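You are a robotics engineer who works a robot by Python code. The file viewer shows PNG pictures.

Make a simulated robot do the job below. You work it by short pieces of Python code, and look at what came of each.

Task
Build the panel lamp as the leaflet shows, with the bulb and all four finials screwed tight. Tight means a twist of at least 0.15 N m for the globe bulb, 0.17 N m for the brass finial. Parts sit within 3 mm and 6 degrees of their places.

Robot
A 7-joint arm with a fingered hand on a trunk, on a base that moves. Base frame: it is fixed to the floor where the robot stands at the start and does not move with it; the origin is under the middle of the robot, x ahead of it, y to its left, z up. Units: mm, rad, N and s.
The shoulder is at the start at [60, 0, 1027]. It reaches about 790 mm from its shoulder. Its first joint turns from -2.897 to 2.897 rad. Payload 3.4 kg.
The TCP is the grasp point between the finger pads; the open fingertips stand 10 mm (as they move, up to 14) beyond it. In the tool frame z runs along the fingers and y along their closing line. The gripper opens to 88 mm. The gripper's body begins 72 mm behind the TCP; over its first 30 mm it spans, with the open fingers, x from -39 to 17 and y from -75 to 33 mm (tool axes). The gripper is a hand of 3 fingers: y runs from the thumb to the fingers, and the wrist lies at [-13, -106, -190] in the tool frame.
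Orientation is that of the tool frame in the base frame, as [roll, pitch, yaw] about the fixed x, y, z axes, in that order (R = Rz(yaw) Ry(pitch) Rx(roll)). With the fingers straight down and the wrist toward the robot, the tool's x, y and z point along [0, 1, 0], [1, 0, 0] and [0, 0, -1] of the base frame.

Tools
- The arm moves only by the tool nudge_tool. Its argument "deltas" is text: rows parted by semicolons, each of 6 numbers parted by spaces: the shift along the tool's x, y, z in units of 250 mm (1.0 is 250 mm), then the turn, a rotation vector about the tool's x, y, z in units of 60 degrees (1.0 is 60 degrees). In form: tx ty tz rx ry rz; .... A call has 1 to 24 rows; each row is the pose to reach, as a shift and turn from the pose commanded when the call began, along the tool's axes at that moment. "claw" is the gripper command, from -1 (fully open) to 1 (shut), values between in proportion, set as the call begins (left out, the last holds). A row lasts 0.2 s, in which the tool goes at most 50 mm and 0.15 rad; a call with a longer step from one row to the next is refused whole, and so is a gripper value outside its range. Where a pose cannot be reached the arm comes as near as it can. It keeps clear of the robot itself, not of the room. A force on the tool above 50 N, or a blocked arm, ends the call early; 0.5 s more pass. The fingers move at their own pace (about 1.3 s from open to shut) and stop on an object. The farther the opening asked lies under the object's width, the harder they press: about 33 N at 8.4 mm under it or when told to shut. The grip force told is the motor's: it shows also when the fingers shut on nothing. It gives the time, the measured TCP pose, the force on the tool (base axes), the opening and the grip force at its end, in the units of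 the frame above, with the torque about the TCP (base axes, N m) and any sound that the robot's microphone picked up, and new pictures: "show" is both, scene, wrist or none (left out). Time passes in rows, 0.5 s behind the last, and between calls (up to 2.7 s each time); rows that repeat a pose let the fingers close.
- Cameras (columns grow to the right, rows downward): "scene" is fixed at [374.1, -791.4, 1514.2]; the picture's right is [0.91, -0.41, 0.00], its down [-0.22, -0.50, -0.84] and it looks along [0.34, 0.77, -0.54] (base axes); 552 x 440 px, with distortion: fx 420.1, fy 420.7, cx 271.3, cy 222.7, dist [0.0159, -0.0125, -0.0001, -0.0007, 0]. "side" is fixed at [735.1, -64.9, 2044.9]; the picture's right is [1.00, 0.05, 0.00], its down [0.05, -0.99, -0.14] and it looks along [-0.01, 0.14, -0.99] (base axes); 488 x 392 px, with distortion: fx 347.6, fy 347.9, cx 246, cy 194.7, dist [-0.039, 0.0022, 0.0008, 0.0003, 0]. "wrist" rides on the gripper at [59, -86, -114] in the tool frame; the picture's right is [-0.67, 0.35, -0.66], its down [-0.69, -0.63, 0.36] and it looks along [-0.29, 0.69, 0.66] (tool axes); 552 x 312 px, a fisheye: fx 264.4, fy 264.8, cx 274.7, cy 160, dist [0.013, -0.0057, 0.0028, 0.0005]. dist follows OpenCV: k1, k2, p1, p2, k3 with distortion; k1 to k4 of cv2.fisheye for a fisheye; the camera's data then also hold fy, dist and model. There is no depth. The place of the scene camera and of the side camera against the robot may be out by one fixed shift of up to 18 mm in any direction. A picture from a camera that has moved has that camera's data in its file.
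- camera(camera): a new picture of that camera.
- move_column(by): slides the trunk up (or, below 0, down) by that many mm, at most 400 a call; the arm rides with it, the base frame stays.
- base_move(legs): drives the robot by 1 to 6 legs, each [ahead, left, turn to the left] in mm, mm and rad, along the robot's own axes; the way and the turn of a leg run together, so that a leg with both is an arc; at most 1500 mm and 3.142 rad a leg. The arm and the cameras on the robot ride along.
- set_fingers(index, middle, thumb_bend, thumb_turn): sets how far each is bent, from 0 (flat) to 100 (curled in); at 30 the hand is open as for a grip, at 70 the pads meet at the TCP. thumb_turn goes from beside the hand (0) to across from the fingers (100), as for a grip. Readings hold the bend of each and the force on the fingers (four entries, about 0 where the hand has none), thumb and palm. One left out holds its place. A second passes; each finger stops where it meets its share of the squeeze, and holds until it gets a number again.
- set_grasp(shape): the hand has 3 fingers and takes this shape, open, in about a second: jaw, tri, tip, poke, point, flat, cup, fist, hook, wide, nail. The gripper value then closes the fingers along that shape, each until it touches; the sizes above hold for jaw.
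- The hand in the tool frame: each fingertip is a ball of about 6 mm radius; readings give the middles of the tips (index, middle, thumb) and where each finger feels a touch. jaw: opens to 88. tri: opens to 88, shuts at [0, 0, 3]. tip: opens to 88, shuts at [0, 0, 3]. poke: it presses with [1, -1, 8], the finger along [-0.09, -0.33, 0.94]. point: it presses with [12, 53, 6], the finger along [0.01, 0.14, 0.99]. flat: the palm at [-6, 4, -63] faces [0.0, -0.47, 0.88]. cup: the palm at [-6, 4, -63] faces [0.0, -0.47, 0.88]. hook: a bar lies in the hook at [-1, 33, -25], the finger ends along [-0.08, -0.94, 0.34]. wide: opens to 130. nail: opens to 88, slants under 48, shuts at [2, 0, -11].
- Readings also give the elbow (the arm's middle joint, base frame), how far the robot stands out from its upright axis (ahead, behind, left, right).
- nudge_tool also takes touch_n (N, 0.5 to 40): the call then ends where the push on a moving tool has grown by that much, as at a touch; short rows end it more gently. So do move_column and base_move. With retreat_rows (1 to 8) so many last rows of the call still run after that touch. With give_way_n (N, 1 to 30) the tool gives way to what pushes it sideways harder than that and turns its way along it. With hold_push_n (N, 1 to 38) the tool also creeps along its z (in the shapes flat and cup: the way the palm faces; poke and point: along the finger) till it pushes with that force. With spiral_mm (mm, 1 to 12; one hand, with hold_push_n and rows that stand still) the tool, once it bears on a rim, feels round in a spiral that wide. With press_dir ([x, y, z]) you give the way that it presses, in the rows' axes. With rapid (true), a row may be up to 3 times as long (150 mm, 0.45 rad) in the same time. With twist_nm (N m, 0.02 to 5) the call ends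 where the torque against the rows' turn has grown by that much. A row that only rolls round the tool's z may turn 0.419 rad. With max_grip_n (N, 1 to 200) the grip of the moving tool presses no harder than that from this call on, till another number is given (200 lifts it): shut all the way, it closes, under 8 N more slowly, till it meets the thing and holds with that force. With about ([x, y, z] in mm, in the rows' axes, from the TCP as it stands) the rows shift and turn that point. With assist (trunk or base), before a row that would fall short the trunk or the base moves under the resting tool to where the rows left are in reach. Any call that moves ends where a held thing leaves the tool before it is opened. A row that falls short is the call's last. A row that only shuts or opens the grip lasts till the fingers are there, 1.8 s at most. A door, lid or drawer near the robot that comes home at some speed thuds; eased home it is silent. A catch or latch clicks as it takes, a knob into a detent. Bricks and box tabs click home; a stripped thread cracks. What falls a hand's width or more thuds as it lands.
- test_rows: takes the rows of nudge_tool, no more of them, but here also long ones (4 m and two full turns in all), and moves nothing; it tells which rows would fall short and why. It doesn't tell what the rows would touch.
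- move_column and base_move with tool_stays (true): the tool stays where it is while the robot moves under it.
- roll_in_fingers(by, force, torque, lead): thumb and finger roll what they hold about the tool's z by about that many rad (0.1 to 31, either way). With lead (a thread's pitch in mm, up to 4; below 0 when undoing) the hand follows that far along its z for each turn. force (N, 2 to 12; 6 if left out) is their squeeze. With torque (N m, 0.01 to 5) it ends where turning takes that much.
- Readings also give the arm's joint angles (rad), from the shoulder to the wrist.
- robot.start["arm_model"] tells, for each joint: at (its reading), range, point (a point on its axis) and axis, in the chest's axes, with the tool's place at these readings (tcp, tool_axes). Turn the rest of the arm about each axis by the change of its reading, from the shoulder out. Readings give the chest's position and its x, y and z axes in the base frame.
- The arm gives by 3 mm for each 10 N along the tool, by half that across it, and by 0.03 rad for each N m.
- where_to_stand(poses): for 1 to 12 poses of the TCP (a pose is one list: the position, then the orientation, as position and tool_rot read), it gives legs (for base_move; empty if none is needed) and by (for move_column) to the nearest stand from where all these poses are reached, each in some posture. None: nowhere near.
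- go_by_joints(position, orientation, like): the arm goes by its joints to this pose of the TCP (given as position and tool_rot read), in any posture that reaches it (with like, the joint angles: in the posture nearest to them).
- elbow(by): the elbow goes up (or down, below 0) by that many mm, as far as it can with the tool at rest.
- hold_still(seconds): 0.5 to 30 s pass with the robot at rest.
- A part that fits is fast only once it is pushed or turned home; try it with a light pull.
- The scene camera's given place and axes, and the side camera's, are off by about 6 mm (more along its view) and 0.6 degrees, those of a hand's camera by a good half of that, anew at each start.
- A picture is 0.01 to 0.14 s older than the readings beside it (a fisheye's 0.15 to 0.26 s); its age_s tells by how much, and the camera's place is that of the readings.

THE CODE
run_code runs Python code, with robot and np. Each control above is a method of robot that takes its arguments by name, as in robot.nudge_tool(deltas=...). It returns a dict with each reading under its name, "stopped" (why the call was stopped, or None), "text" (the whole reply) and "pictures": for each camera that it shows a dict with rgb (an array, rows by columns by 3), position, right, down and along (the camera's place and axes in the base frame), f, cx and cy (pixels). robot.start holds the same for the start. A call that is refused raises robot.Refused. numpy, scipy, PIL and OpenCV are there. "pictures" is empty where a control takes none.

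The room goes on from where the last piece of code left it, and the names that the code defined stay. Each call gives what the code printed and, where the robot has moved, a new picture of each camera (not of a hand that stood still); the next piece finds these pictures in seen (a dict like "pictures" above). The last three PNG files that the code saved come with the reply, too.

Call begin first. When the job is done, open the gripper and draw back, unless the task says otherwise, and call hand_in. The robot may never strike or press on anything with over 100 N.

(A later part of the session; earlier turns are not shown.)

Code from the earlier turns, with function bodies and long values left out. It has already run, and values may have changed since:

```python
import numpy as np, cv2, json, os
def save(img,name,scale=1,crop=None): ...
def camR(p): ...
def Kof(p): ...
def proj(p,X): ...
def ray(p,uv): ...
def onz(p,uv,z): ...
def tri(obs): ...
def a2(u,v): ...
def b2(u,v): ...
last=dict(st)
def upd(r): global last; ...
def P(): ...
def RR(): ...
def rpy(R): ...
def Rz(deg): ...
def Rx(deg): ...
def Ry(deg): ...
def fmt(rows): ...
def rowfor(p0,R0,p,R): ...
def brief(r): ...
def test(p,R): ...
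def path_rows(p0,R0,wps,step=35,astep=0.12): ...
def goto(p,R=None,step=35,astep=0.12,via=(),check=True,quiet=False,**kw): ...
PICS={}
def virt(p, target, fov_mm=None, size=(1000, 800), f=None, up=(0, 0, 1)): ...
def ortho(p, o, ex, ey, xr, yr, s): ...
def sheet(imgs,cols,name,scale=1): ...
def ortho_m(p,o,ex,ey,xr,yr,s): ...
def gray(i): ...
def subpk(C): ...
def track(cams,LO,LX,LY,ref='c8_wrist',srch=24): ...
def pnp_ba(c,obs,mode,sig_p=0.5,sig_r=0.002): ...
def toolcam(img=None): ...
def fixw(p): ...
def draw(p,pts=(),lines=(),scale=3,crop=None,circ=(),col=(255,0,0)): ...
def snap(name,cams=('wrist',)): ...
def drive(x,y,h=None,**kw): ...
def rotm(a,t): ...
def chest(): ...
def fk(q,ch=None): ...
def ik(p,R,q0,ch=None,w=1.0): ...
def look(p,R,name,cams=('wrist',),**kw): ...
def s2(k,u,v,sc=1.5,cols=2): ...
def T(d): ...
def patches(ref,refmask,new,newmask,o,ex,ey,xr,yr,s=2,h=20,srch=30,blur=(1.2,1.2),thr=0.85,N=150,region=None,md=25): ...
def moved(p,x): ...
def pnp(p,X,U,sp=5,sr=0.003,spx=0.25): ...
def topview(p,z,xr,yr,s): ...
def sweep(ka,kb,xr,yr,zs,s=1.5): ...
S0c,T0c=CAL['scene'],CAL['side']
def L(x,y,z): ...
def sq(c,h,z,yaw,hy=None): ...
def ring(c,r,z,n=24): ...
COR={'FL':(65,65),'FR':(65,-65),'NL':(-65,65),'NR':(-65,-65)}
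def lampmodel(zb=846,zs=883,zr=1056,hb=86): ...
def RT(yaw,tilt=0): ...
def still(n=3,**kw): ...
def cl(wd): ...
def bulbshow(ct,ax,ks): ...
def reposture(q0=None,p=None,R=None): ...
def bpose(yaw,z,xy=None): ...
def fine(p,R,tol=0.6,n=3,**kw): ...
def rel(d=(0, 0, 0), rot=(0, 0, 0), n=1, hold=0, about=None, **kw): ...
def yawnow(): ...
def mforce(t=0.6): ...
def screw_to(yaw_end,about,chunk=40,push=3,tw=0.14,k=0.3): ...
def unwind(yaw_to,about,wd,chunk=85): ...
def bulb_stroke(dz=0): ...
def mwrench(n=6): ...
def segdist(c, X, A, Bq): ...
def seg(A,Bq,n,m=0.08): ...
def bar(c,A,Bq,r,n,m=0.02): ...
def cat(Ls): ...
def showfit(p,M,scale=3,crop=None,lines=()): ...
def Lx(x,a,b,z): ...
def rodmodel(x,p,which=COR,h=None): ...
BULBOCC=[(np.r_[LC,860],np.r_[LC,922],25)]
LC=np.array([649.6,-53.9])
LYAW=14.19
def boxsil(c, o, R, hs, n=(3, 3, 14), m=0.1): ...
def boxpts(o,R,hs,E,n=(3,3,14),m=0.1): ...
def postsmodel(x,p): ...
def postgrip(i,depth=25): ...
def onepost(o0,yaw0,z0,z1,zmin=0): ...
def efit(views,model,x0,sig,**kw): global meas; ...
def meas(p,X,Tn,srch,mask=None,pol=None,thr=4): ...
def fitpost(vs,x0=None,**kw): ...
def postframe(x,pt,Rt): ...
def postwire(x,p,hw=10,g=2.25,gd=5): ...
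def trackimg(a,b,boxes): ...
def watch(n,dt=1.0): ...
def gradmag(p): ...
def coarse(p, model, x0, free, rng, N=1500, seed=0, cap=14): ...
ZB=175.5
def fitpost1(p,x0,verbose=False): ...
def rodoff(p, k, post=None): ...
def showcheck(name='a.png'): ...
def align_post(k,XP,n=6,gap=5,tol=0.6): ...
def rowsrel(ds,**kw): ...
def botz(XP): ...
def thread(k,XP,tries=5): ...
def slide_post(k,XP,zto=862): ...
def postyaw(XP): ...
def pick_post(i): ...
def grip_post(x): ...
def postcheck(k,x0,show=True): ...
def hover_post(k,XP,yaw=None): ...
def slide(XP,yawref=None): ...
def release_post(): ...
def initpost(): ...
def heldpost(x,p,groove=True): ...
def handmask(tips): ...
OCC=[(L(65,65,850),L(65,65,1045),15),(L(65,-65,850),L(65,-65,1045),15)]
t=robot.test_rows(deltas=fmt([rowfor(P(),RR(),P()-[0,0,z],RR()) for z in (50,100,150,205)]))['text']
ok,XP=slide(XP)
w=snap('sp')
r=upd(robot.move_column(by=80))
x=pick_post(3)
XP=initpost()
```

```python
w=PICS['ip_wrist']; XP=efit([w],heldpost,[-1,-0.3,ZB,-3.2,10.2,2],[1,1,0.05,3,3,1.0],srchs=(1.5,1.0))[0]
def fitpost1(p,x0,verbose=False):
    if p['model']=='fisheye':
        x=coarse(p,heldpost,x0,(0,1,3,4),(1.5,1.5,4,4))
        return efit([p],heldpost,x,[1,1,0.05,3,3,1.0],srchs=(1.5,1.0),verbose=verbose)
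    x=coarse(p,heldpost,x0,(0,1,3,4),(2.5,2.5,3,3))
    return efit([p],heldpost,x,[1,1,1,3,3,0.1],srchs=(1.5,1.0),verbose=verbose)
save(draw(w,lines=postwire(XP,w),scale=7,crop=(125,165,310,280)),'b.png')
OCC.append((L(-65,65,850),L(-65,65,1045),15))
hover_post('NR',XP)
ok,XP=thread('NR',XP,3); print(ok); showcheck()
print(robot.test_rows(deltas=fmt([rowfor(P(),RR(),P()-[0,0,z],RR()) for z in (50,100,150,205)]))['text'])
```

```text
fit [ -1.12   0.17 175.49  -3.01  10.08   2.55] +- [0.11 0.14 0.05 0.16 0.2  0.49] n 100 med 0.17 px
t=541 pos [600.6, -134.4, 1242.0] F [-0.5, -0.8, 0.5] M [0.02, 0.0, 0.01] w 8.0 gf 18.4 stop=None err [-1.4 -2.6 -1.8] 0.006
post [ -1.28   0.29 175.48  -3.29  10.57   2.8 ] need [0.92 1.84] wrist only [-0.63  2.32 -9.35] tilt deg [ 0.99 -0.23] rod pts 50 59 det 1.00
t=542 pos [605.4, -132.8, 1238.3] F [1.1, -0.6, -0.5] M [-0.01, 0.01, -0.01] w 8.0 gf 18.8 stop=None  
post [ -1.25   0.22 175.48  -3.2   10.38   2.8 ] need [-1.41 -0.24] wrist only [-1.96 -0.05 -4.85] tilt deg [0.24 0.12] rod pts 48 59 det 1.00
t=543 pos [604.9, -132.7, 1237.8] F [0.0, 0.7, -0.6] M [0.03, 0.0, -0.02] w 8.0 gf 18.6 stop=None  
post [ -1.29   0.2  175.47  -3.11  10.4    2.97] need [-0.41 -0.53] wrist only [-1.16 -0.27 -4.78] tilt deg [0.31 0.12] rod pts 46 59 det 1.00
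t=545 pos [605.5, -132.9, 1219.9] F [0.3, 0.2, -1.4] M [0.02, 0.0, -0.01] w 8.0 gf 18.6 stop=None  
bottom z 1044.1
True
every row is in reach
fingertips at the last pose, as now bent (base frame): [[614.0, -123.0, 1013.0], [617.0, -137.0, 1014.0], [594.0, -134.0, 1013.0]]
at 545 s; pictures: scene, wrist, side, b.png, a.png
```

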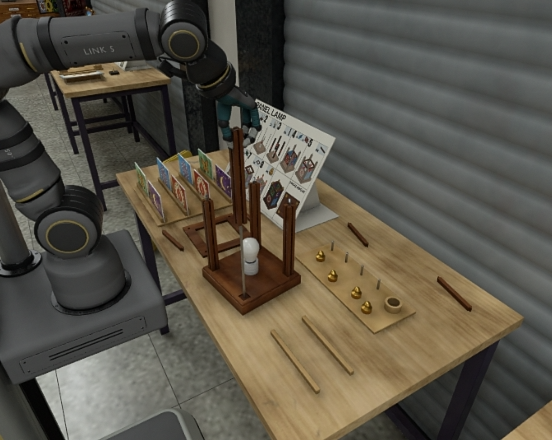

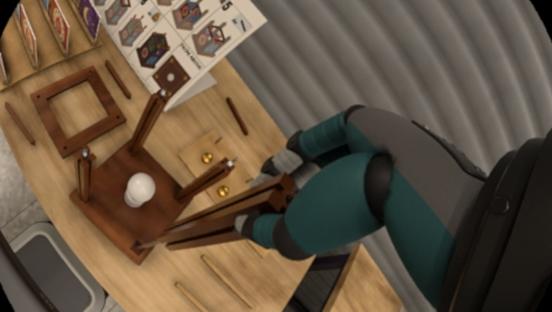

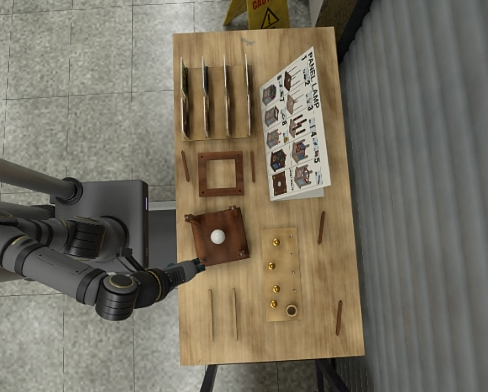

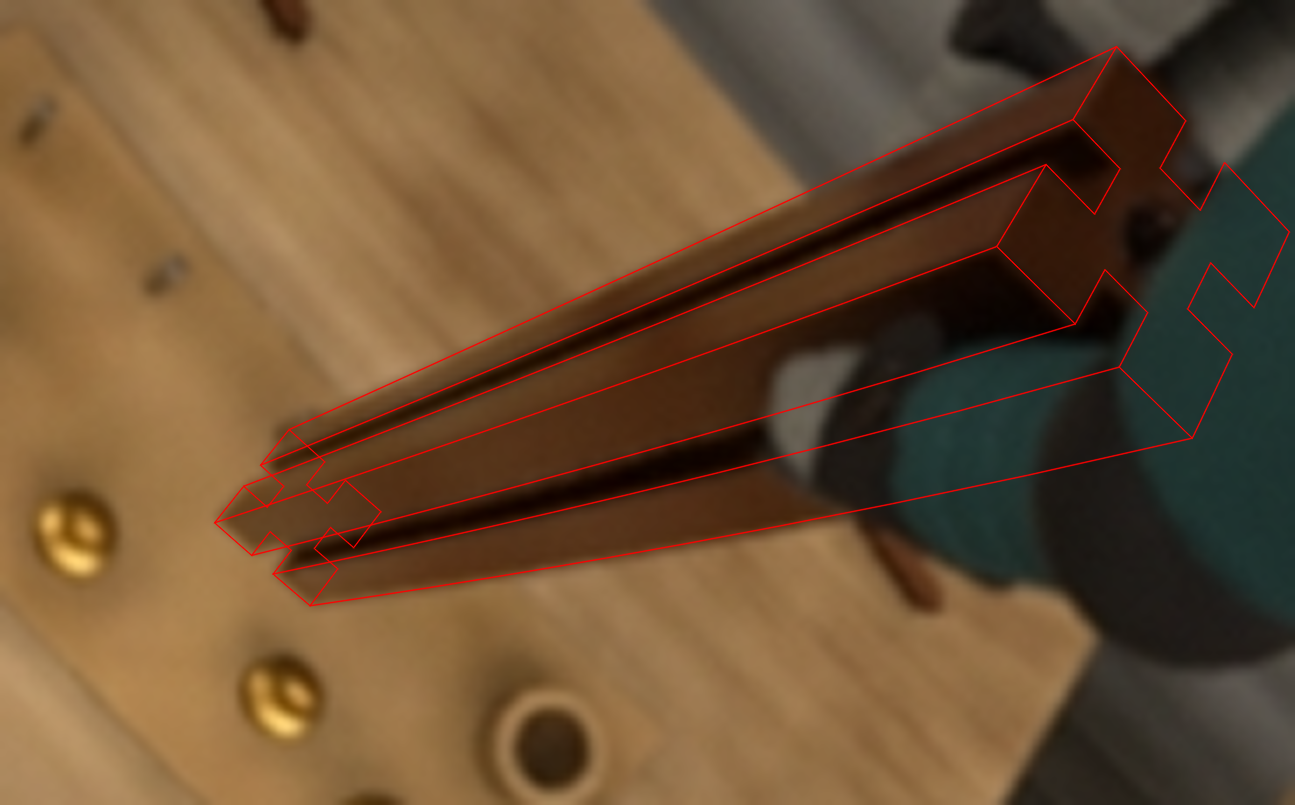

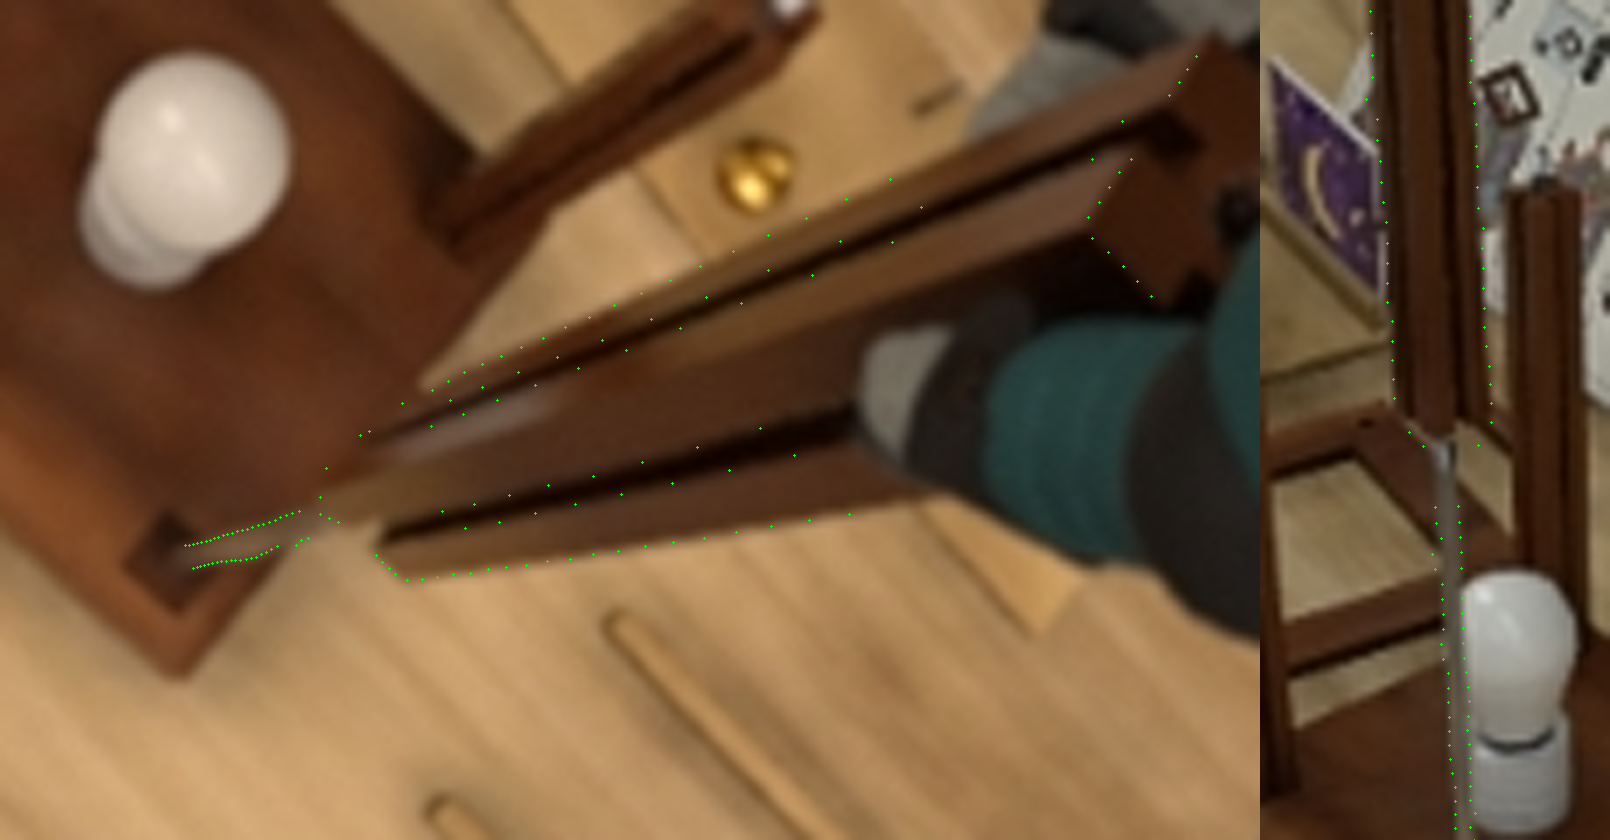

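```python
ok,XP=slide(XP); print(ok)
assert ok
release_post()
look([660,-90,1140],RT(20,12),'m1',('wrist','scene'))
look([640,-110,1140],RT(50,10),'m2')
look([680,-30,1140],RT(-10,18),'m3')
sheet([PICS['m%d_wrist'%i]['rgb'][:,:350] for i in (1,2,3)],2,'a.png',2.2)
```

```text
t=547 pos [603.8, -132.2, 1173.0] F [-0.6, -0.8, 0.1] M [0.01, 0.0, -0.02] w 8.1 gf 18.5 stop=None [-0.05, -0.23, -0.44] 
t=550 pos [604.8, -131.8, 1129.8] F [0.4, -0.4, -0.9] M [0.02, 0.01, -0.02] w 8.1 gf 19.0 stop=None [0.01, 0.36, -0.51] 
t=553 pos [605.9, -131.7, 1086.0] F [2.2, 0.7, 1.5] M [-0.03, 0.08, 0.03] w 7.6 gf 17.4 stop=None [3.15, 0.67, 1.72] 
t=555 pos [606.1, -132.1, 1039.7] F [2.6, 1.0, 0.2] M [0.01, 0.07, -0.05] w 7.6 gf 17.5 stop=None [3.49, 1.11, 0.61] 
t=556 pos [606.0, -131.6, 1035.9] F [1.4, 1.0, -0.2] M [0.02, 0.1, 0.02] w 7.1 gf 20.2 stop=None [1.93, 0.9, 0.14] 
post [ -1.91  -3.29 175.46  -1.37   4.56  -0.27] yaw 17.2 bottom [ 599.55 -131.85  860.07]
t=557 pos [606.6, -131.0, 1035.7] F [3.2, 0.7, 0.8] M [-0.02, 0.02, -0.01] w 7.2 gf 29.4 stop=None  
t=560 pos [609.0, -132.2, 1016.2] F [2.1, 0.9, -0.3] M [-0.02, 0.02, -0.04] w 7.6 gf 15.2 stop=stopped in row 12: the force on the tool changed by as much as was asked; the commanded pose now lies on the row's line, as far along as the tool got [3.17, 0.68, 3.45] ["stopped in row 12: the force on the tool changed by as much as was asked; the commanded pose now lies on the row's line, as far along as the tool got"]
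bottom 840.8492711540707
t=561 pos [609.0, -132.0, 1016.0] F [2.0, 0.0, 3.9] M [-0.02, 0.04, -0.02] w 7.6 gf 14.9 stop=None [1.61, 0.32, 2.21] 
bottom 840.6468663256558
True
t=562 pos [609.0, -132.0, 1016.0] F [2.6, 1.1, 2.0] M [0.0, 0.05, 0.02] w 7.6 gf 15.4 stop=None  
t=567 pos [604.6, -131.3, 1094.0] F [0.1, 0.0, 0.4] M [0.0, 0.0, 0.0] w 50.5 gf 0.0 stop=None err [-1.5  1.8 -1. ] 0.000
t=568 pos [659.8, -91.1, 1140.6] F [-0.3, 0.5, -0.6] M [0.01, -0.01, 0.01] w 50.5 gf 0.1 stop=None err [-0.2 -1.1  0.6] 0.002
m1 [0.162, -0.155, -0.073, 1.904, 0.225, 1.011, -0.571]
t=570 pos [641.7, -109.9, 1141.1] F [-0.2, 0.3, -0.3] M [0.01, 0.04, 0.01] w 50.5 gf 0.0 stop=None err [1.7 0.1 1.1] 0.003
m2 [0.155, -0.11, -0.218, 1.866, 0.431, 1.213, -1.265]
t=573 pos [680.5, -29.2, 1139.1] F [-0.6, -0.1, 0.5] M [0.01, -0.03, 0.01] w 50.5 gf 0.1 stop=None err [ 0.5  0.8 -0.9] 0.004
m3 [0.087, -0.038, 0.122, 1.77, -0.106, 1.091, 0.34]
at 574 s; pictures: scene, wrist, side, a.png
```

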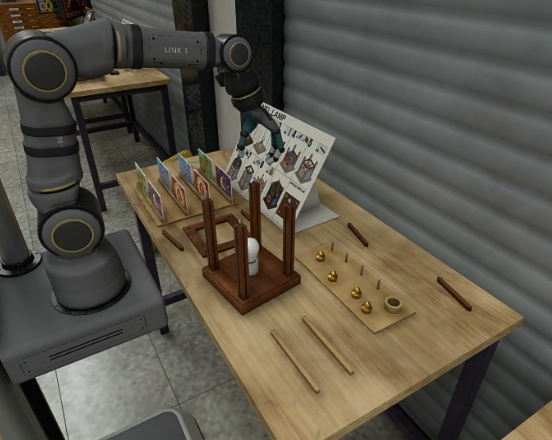

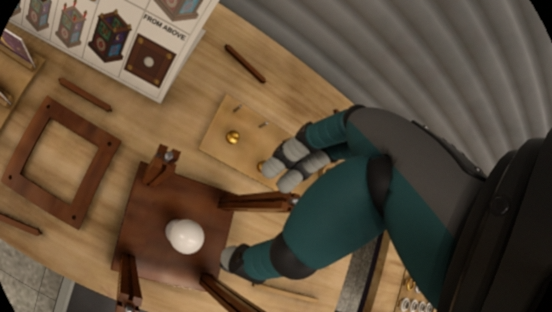

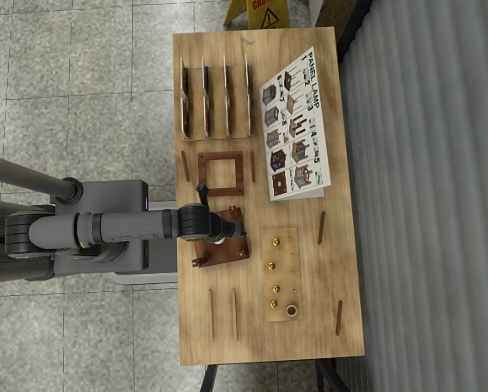

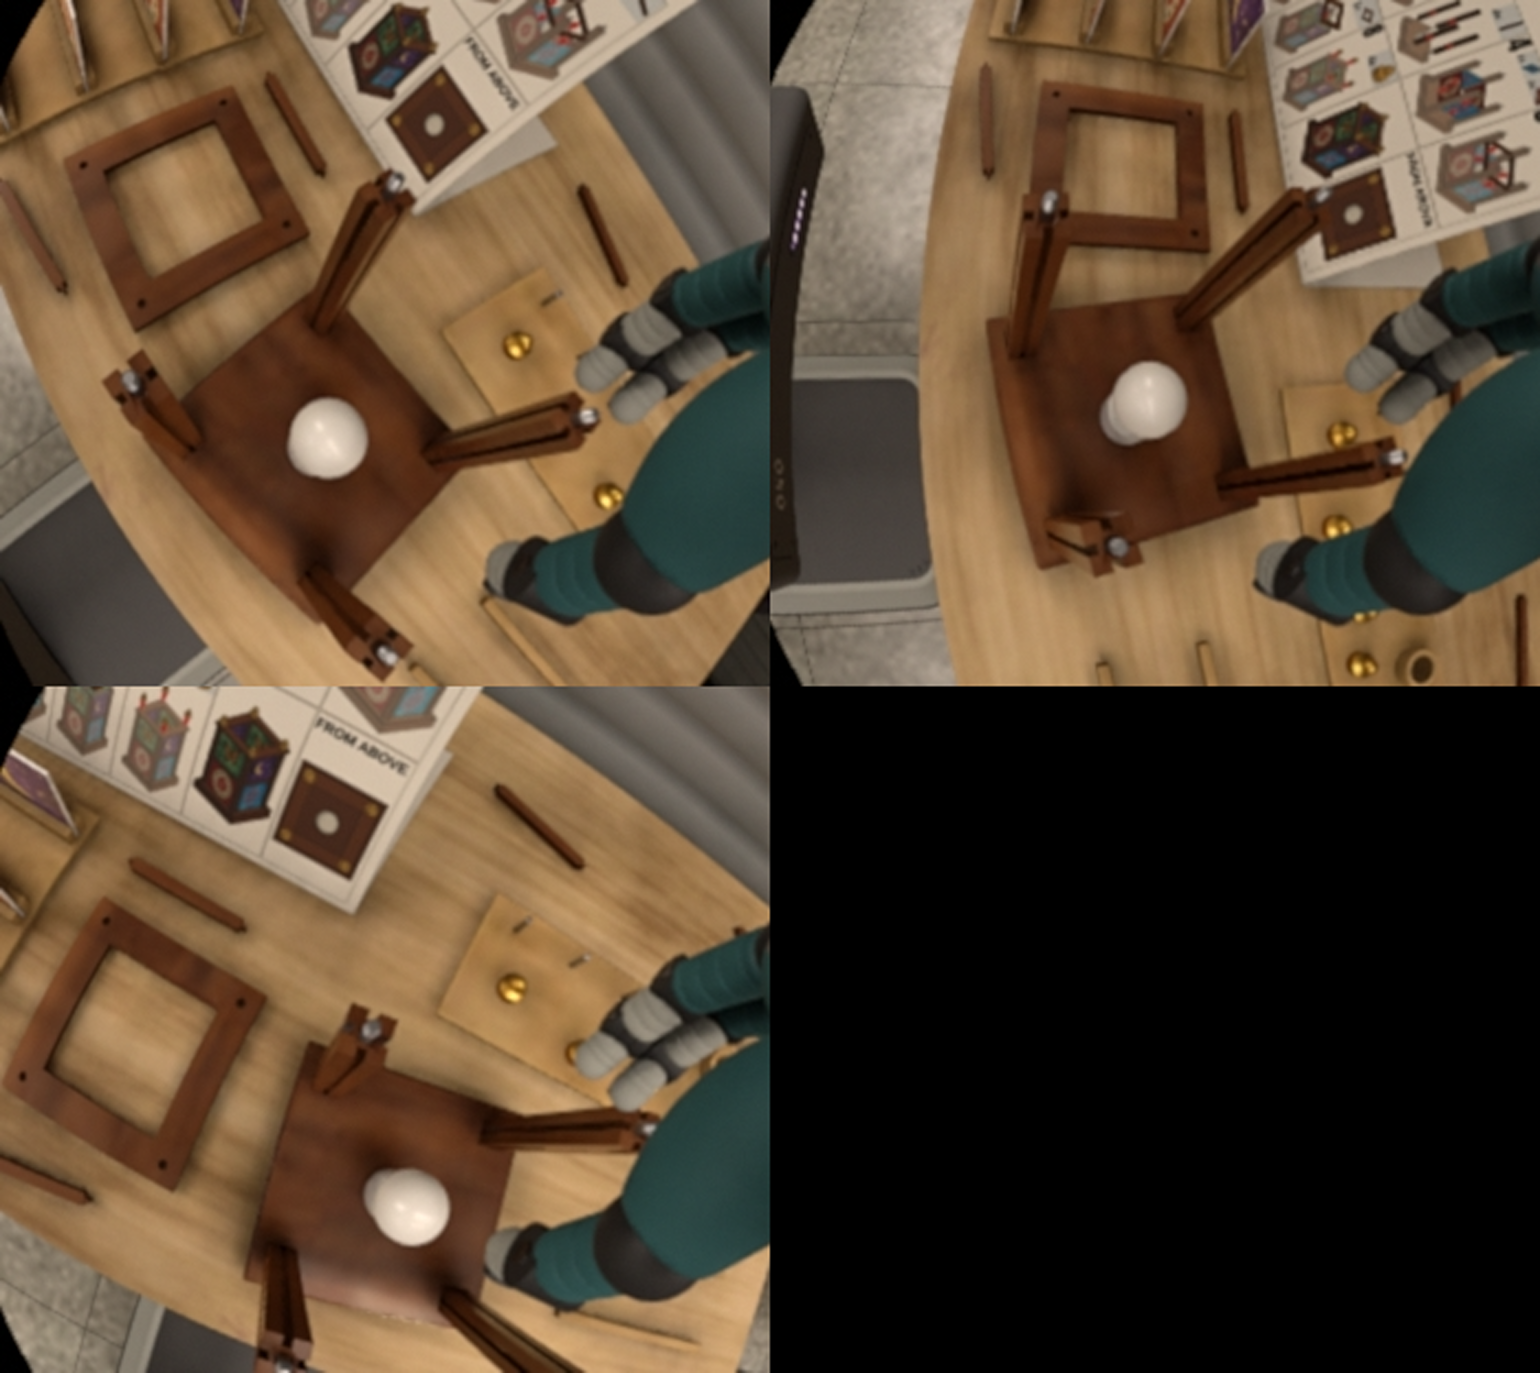

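```python
OPENMASK=None
def lampposts(x,p,ztop=None,zlo=None):
    # x: cx,cy,yaw, then for each post dx,dy,dyaw,ztop
    Ls=[]; c=p['position']
    for i,(k,(a,b)) in enumerate(COR.items()):
        d=x[3+4*i:7+4*i] if len(x)>4 else [0,0,0,ZPT]
        R0=Rz(LYAW); o0=L(a,b,0); R=Rz(x[2]+d[2]); o=Lx(x,a+d[0],b+d[1],0); cl_=R0.T@(c-o0); zt=d[3]
        E=boxsil(c,o0+[0,0,945],R0,[10,10,100]); hw=9.75; z0=ZLO if zlo is None else zlo
        for ax,a_,b_,sa,sb in E:
            if ax==2: Ls.append(seg(o+R@[sa*hw,sb*hw,z0],o+R@[sa*hw,sb*hw,zt-3],14,0))
            elif sb>0:
                v=np.zeros(3); v[a_]=sa*hw; e=np.zeros(3); e[ax]=1
                for sg in(-1,1): Ls.append(seg(o+R@(v+e*sg*4+[0,0,zt]),o+R@(v+e*sg*8.3+[0,0,zt]),3 if p['model']=='fisheye' else 1,0))
    return cat(Ls)
ZPT=1043.5; ZLO=900
V=[PICS[k] for k in ('m1_wrist','m2_wrist','m3_wrist','m1_scene')]
x,cs,Ms=efit(V,lampposts,[*LC,LYAW]+[0,0,0,ZPT]*4,[2,2,1]+[0.7,0.7,2,4]*4,camsig=(0.7,0.002),srchs=(2.5,1.5,1),occ=BULBOCC)
print(x[3:].reshape(4,4))
v=PICS['m1_scene']; save(draw(v,lines=[sq(L(a,b,0),10,ZPT,LYAW) for a,b in COR.values()],scale=9,crop=(195,170,310,320)),'a.png')
```

```text
fit [ 649.24  -53.94   13.93    0.19    0.34    0.9  1043.02    0.45   -1.49   -1.12 1042.28   -0.22    0.37   -2.01 1043.24   -0.92   -0.38   -0.05
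 1043.25] +- [0.91 0.88 0.38 0.56 0.78 0.75 1.01 0.86 0.86 0.76 1.01 0.55 0.68 0.58 0.95 0.91 0.69 0.62 1.04] n 510 med 0.12 px
[[   0.19    0.34    0.9  1043.02]
 [   0.45   -1.49   -1.12 1042.28]
 [  -0.22    0.37   -2.01 1043.24]
 [  -0.92   -0.38   -0.05 1043.25]]
at 574 s; pictures: a.png
```

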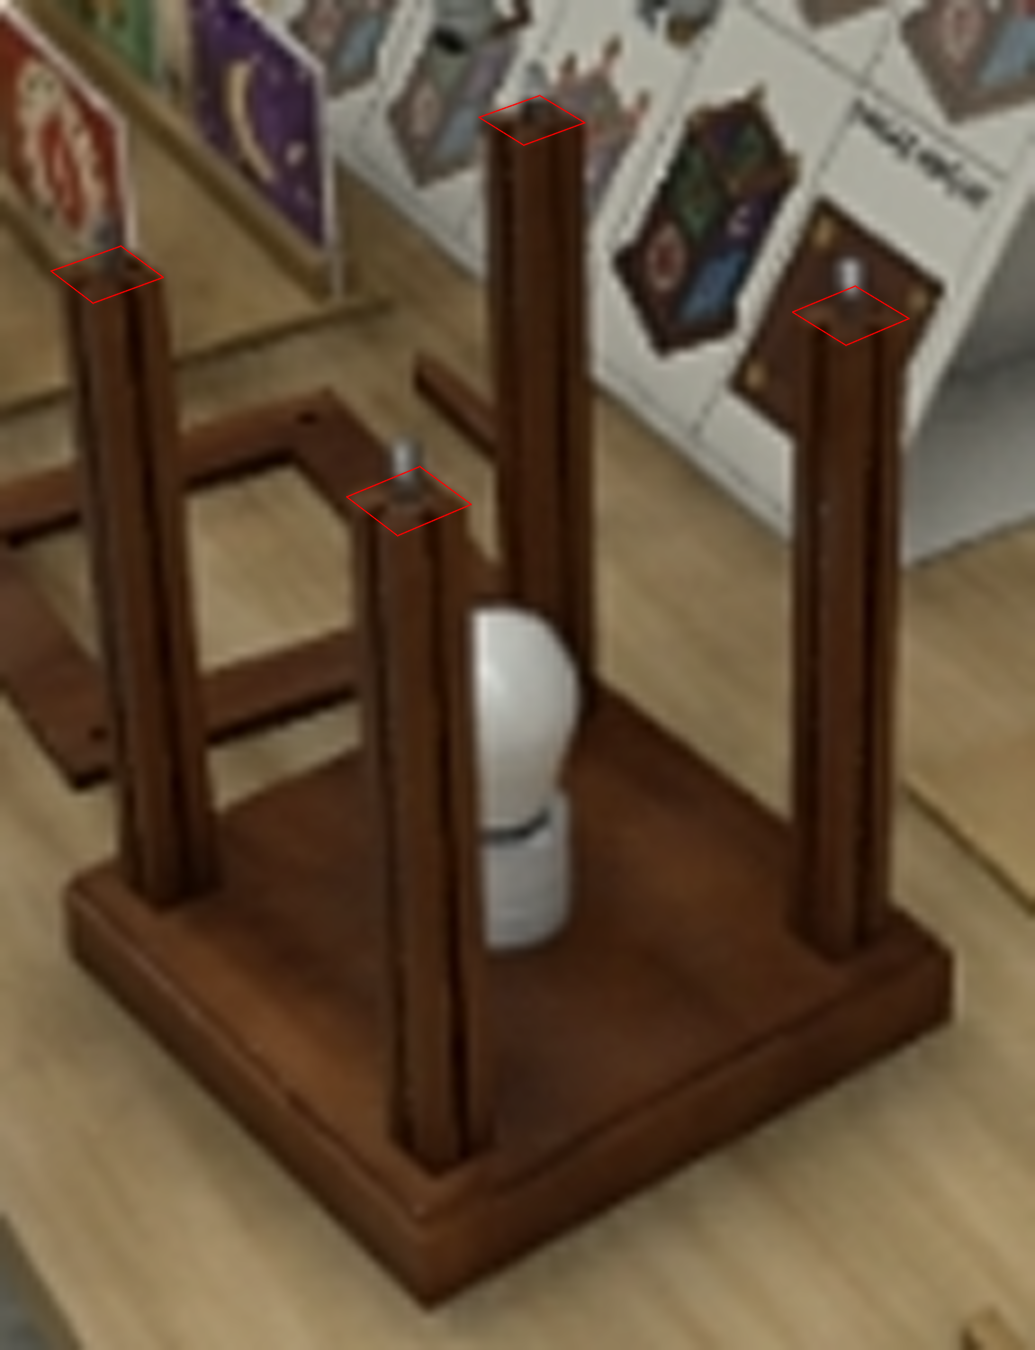

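```python
goto([660,-30,1160],RT(6))
drive(190,200)
look([580,330,1080],RT(6),'k1')
look([620,440,1060],RT(6,10),'k2')
look([640,330,1060],RT(50,10),'k3')
look([560,400,1030],RT(20,-15),'k4')
sheet([PICS['k%d_wrist'%i]['rgb'][:,:380] for i in (1,2,3,4)],2,'b.png',2)
```

```text
t=575 pos [661.2, -32.4, 1160.8] F [-0.9, -0.2, -1.0] M [0.02, -0.01, 0.0] w 50.5 gf 0.0 stop=None err [ 1.2 -2.4  0.8] 0.004
base [189.4, 193.8, 0.096] t=577 pos [608.1, 252.8, 1160.7] F [-0.9, 0.6, 0.2] M [0.01, 0.01, 0.0] w 50.5 gf 0.0 stop=None
t=578 pos [579.1, 330.0, 1079.3] F [0.6, 0.4, -0.3] M [0.0, 0.0, 0.01] w 50.5 gf 0.1 stop=None err [-0.9  0.  -0.7] 0.008
k1 [0.07, -0.339, 0.339, 2.307, -0.113, 0.534, 0.356]
t=580 pos [621.2, 440.2, 1059.4] F [-0.3, -0.3, -1.3] M [0.0, 0.02, -0.01] w 50.5 gf 0.0 stop=None err [ 1.2  0.2 -0.6] 0.009
k2 [0.033, 0.185, 0.607, 1.829, -0.485, 0.803, 0.822]
t=582 pos [639.3, 329.0, 1060.3] F [-0.8, 0.1, 0.5] M [0.0, -0.01, 0.0] w 50.5 gf 0.0 stop=None err [-0.7 -1.   0.3] 0.009
k3 [0.517, 0.133, 0.628, 1.887, 0.309, 0.792, -0.864]
t=585 pos [560.7, 400.8, 1032.7] F [-0.6, -0.5, -0.3] M [-0.01, 0.01, -0.01] w 50.5 gf 0.0 stop=None err [0.7 0.8 2.7] 0.004
k4 [0.162, -0.342, 0.663, 2.56, 1.107, -0.045, -0.81]
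at 585 s; pictures: scene, wrist, side, b.png
```

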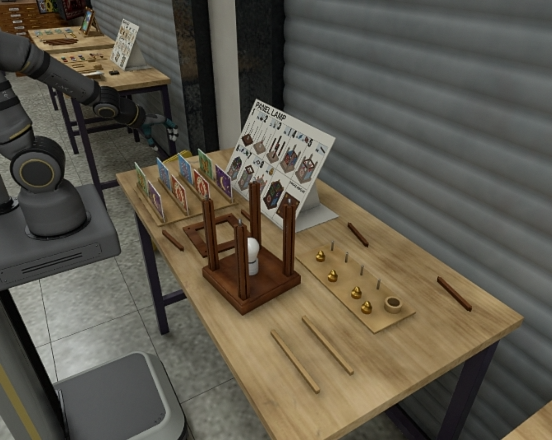

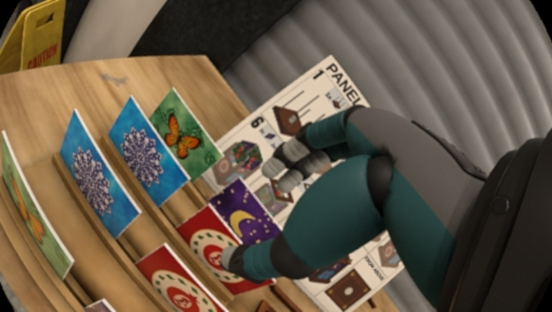

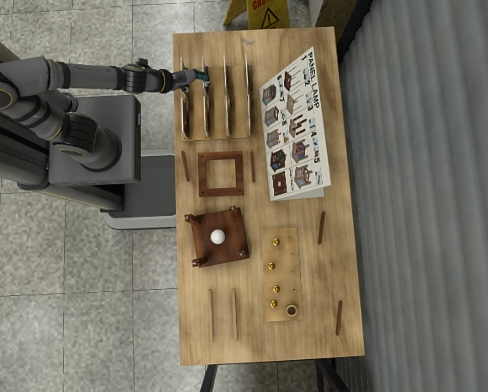

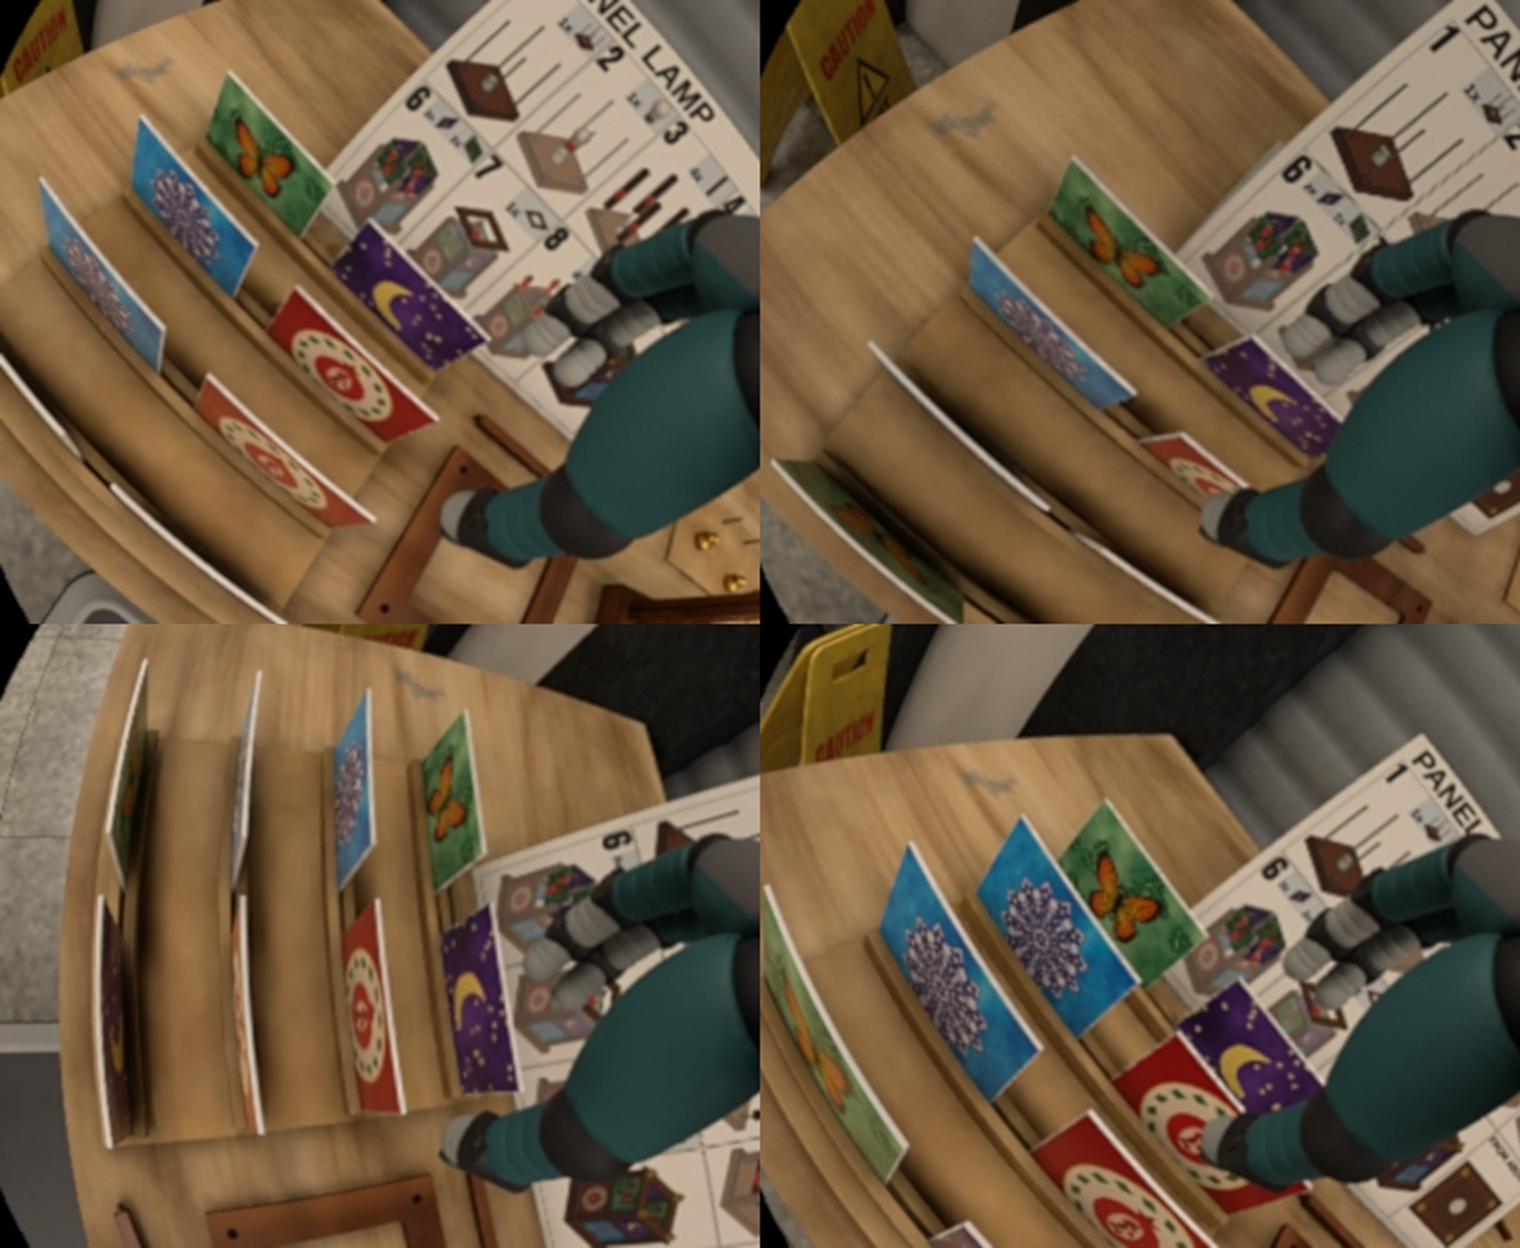

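```python
B=[PICS['k%d_wrist'%i] for i in (1,2,3,4)]
def s3(k,u,v): return ((u+.5)/2-.5-(k%2)*380,(v+.5)/2-.5-(k//2)*312)
def T(d): return tri([(B[k],s3(k,*uv)) for k,uv in d.items()])
cn={'G4':[{0:(230,72),1:(1074,157),2:(466,711),3:(1108,800)},{0:(333,183),1:(1213,297),2:(486,852),3:(1206,938)}],
'B3':[{0:(141,117),1:(975,238),2:(369,690),3:(1024,816)},{0:(257,244),1:(1135,395),2:(376,846),3:(1139,983)}],
'B2':[{0:(41,178),1:(872,343),2:(259,672),3:(912,843)},{0:(164,328),1:(1047,509),2:(246,846),3:(1040,1048)}],
'R3':[{0:(298,287),1:(1184,432),2:(379,900),3:(1178,1036)},{0:(439,418),2:(405,1112)}],
'R2':[{0:(208,375),2:(243,896),3:(1091,1112)},{0:(375,520),2:(261,1133)}],
'P4':[{0:(371,222),1:(1253,337),2:(493,903),3:(1240,981)},{0:(486,343),2:(520,1092)}],
'G1':[{1:(773,461),2:(146,660),3:(767,888)},{0:(80,459),2:(109,835),3:(907,1146)}],
'P1':[{0:(113,487),2:(101,897),3:(968,1224)},{2:(109,1146)}]}
PT={}
for k,(a,b) in cn.items():
    A=T(a)[0]; Bq=T(b)[0] if len(b)>1 else onz(B[2],s3(2,*b[2]),A[2])[0]
    PT[k]=(A,Bq); d=A-Bq; print(k,A,Bq,'len %.1f yaw %.1f'%(np.linalg.norm(d),np.degrees(np.arctan2(-d[0],d[1]))))
```

```text
G4 [705.27 577.31 918.66] [716.91 463.61 918.01] len 114.3 yaw 5.8
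B3 [630.86 570.52 917.61] [643.33 455.19 917.32] len 116.0 yaw 6.2
B2 [556.41 562.12 918.49] [569.76 447.53 913.15] len 115.5 yaw 6.6
R3 [647.84 421.41 915.75] [659.84 306.98 916.93] len 115.1 yaw 6.0
R2 [571.84 414.12 918.23] [584.28 298.76 915.85] len 116.1 yaw 6.2
P4 [720.52 428.52 917.95] [738.65 313.02 906.45] len 117.5 yaw 8.9
G1 [481.96 555.25 917.11] [494.07 434.49 918.42] len 121.4 yaw 5.7
P1 [497.3  405.97 916.93] [509.41 291.39 916.93] len 115.2 yaw 6.0
at 585 s; pictures: none, as the robot has not moved
```

```python
PN=list(PT)
def panelx(x,i):
    R=Rz(x[3*i+2]); return np.array([x[3*i],x[3*i+1],0]),R
def topsmodel(x,p):
    Ls=[]; zt,hw,ht=x[24:27]
    for i in range(8):
        o,R=panelx(x,i); o=o+[0,0,zt]
        for s in(-1,1): Ls.append(seg(o+R@[s*ht,-hw,0],o+R@[s*ht,hw,0],10))
        if p['model']=='fisheye':
            cl_=Rz(6).T@(p['position']-np.array([X0[3*i],X0[3*i+1],0]))
            if abs(cl_[0])>45:
                for s in(-1,1):
                    sx=np.sign(cl_[0])*(-1 if s*cl_[1]>58 else 1)
                    Ls.append(seg(o+R@[sx*ht,s*hw,-3],o+R@[sx*ht,s*hw,-25],4))
    return cat(Ls)
X0=[]
for k in PN:
    A,Bq=PT[k]; c_=A-57.7*Rz(6)[:,1]; X0+=[c_[0],c_[1],6]
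V=B+[PICS['c0_wrist'],PICS['c1_wrist'],PICS['c5_wrist']]
x,cs,Ms=efit(V,topsmodel,X0+[917.3,58,1.5],[2,2,1]*8+[2,2,0.5],camsig=(0.7,0.002),srchs=(2.5,1.5,1))
PAN={k:x[3*i:3*i+3] for i,k in enumerate(PN)}; print(PAN)
def panelwire(o,R,hw,h,ht=1.5):
    return [[o+R@[s*ht,a*hw,b] for a,b in[(-1,0),(1,0),(1,-h),(-1,-h),(-1,0)]] for s in(-1,1)]
ls=sum([panelwire(np.r_[v[:2],x[24]],Rz(v[2]),x[25],92) for v in PAN.values()],[])
save(draw(cs[0],lines=ls,scale=4.5,crop=(0,25,270,312)),'a.png')
save(draw(S0c,lines=ls,scale=10,crop=(125,140,245,235)),'b.png')
```

```text
fit [711.75 521.23   6.01 636.96 513.58   5.94 562.24 505.43   6.03 652.42 364.36   5.89 577.51 357.93   5.88 727.11 371.93   6.03 487.62 496.69   5.85
 502.64 349.3    5.85 916.79  57.44   1.81] +- [0.72 0.75 0.12 0.53 0.71 0.1  0.42 0.71 0.1  0.55 0.45 0.11 0.42 0.48 0.11 0.76 0.48 0.14 0.44 0.66 0.13 0.42 0.5  0.15 0.97 0.21 0.02] n 1036 med 0.14 px
{'G4': array([711.75, 521.23,   6.01]), 'B3': array([636.96, 513.58,   5.94]), 'B2': array([562.24, 505.43,   6.03]), 'R3': array([652.42, 364.36,   5.89]), 'R2': array([577.51, 357.93,   5.88]), 'P4': array([727.11, 371.93,   6.03]), 'G1': array([487.62, 496.69,   5.85]), 'P1': array([502.64, 349.3 ,   5.85])}
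at 585 s; pictures: a.png, b.png
```

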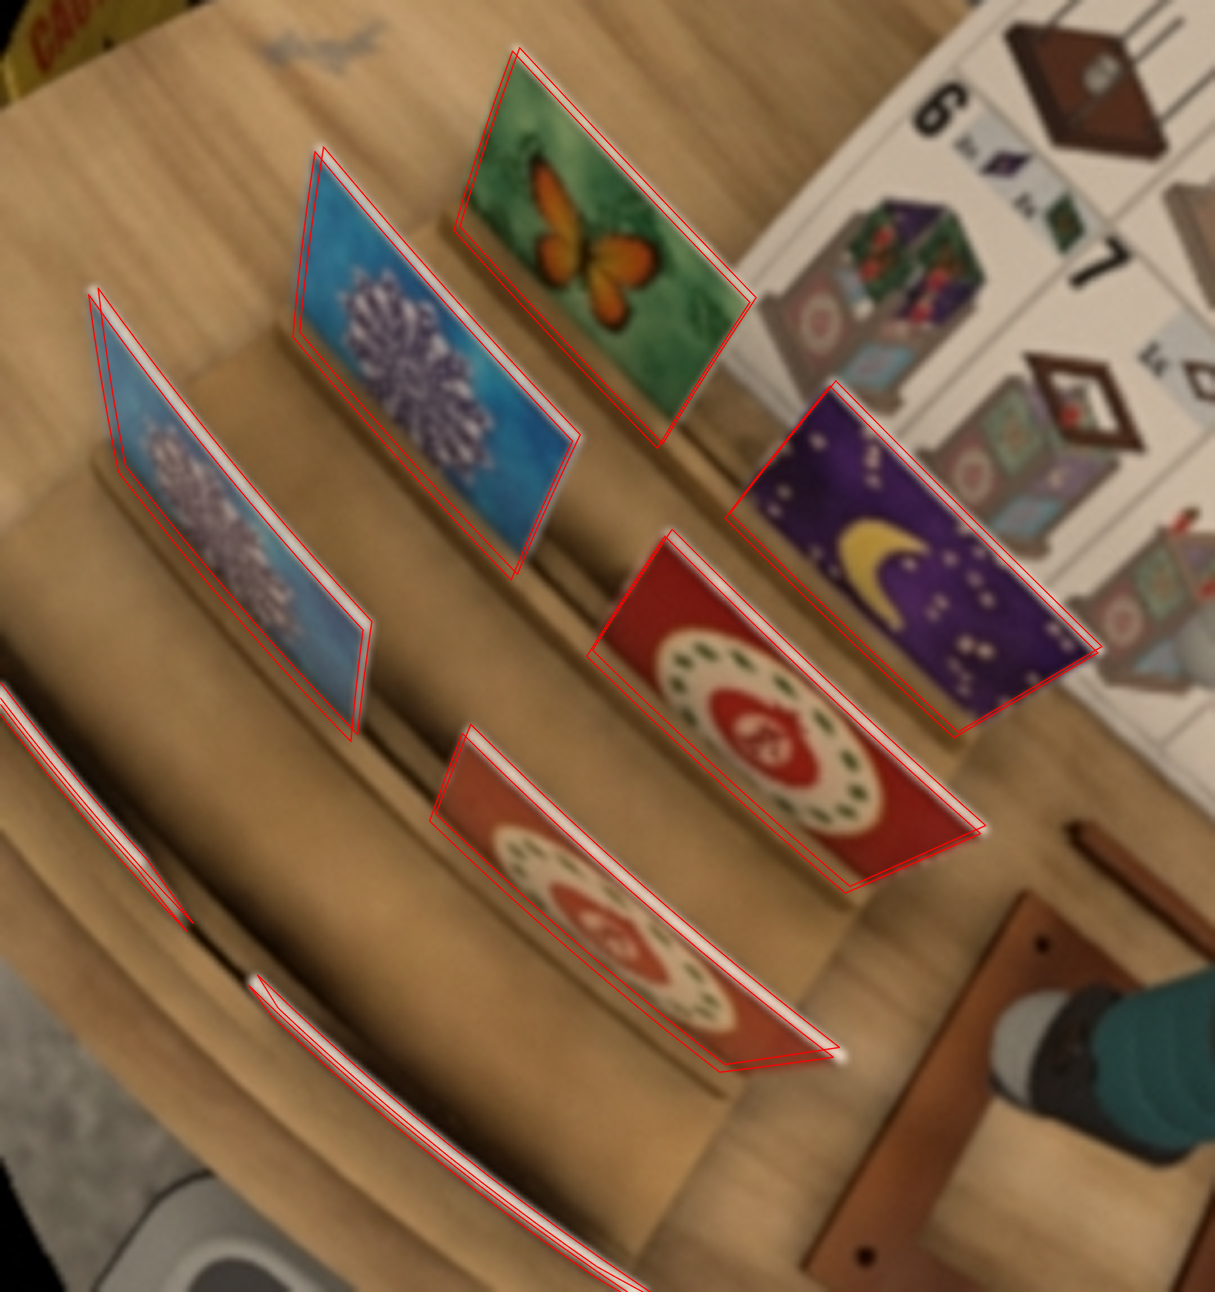

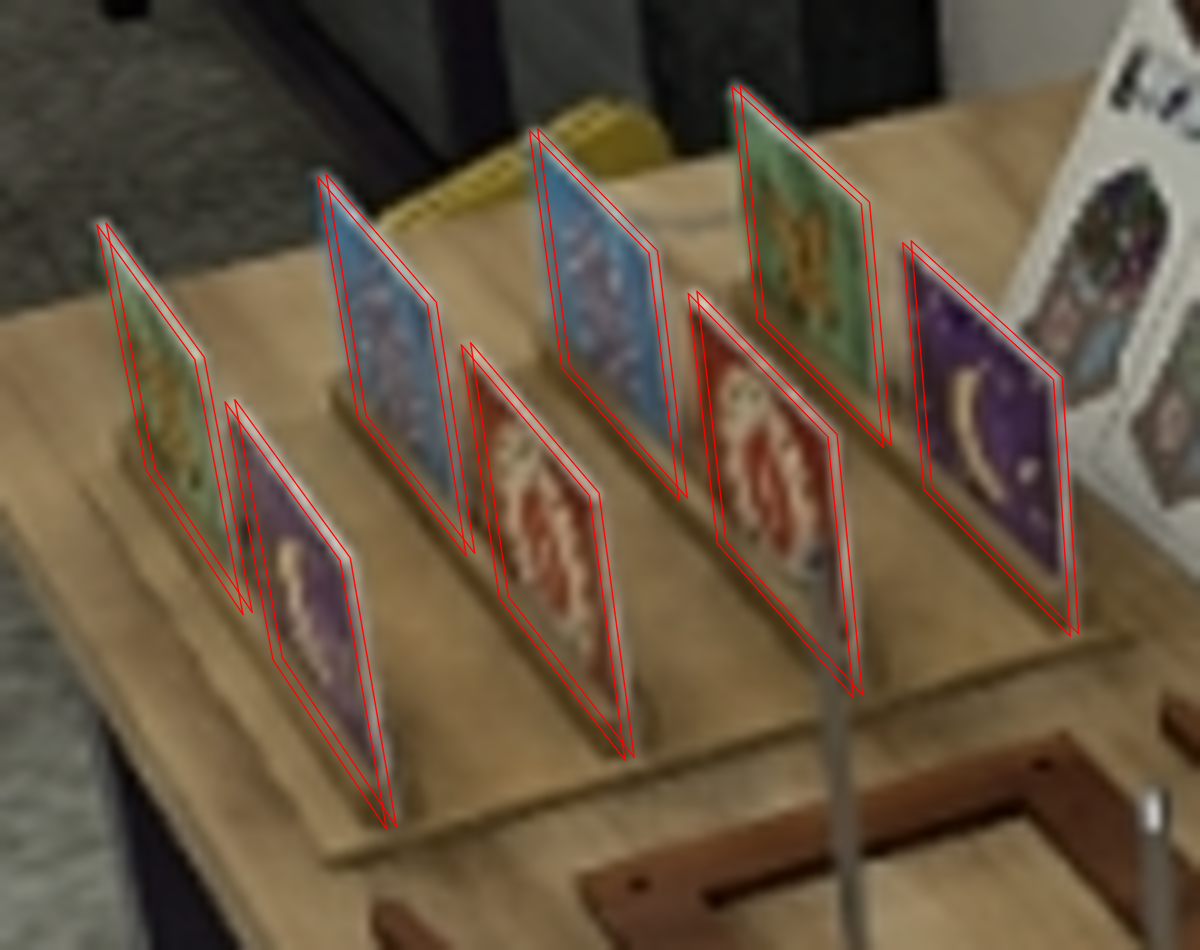

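```python
look([660,360,1020],RT(30,22),'k5')
ims=[]
for k,pk in [('P1','k5_wrist'),('G1','k2_wrist'),('P4','k1_wrist'),('G4','k1_wrist'),('R2','k5_wrist'),('R3','k1_wrist')]:
    v=PAN[k]; R=Rz(v[2]); p=PICS[pk]; s=np.sign((p['position']-np.r_[v[:2],0])@R[:,0])
    print(k,'back' if s>0 else 'front')
    ims.append(ortho(p,np.r_[v[:2],917]+s*1.5*R[:,0],s*R[:,1],[0,0,-1],(-65,65),(-8,100),4))
sheet(ims,2,'a.png')
```

```text
t=587 pos [658.8, 359.4, 1017.2] F [-0.1, -0.2, -0.2] M [0.0, 0.0, 0.01] w 50.5 gf 0.1 stop=None err [-1.2 -0.6 -2.8] 0.004
k5 [2.07, -0.611, 2.028, 1.684, 0.757, 1.011, -0.681]
P1 back
G1 back
P4 front
G4 front
R2 back
R3 front
at 588 s; pictures: scene, wrist, side, a.png
```

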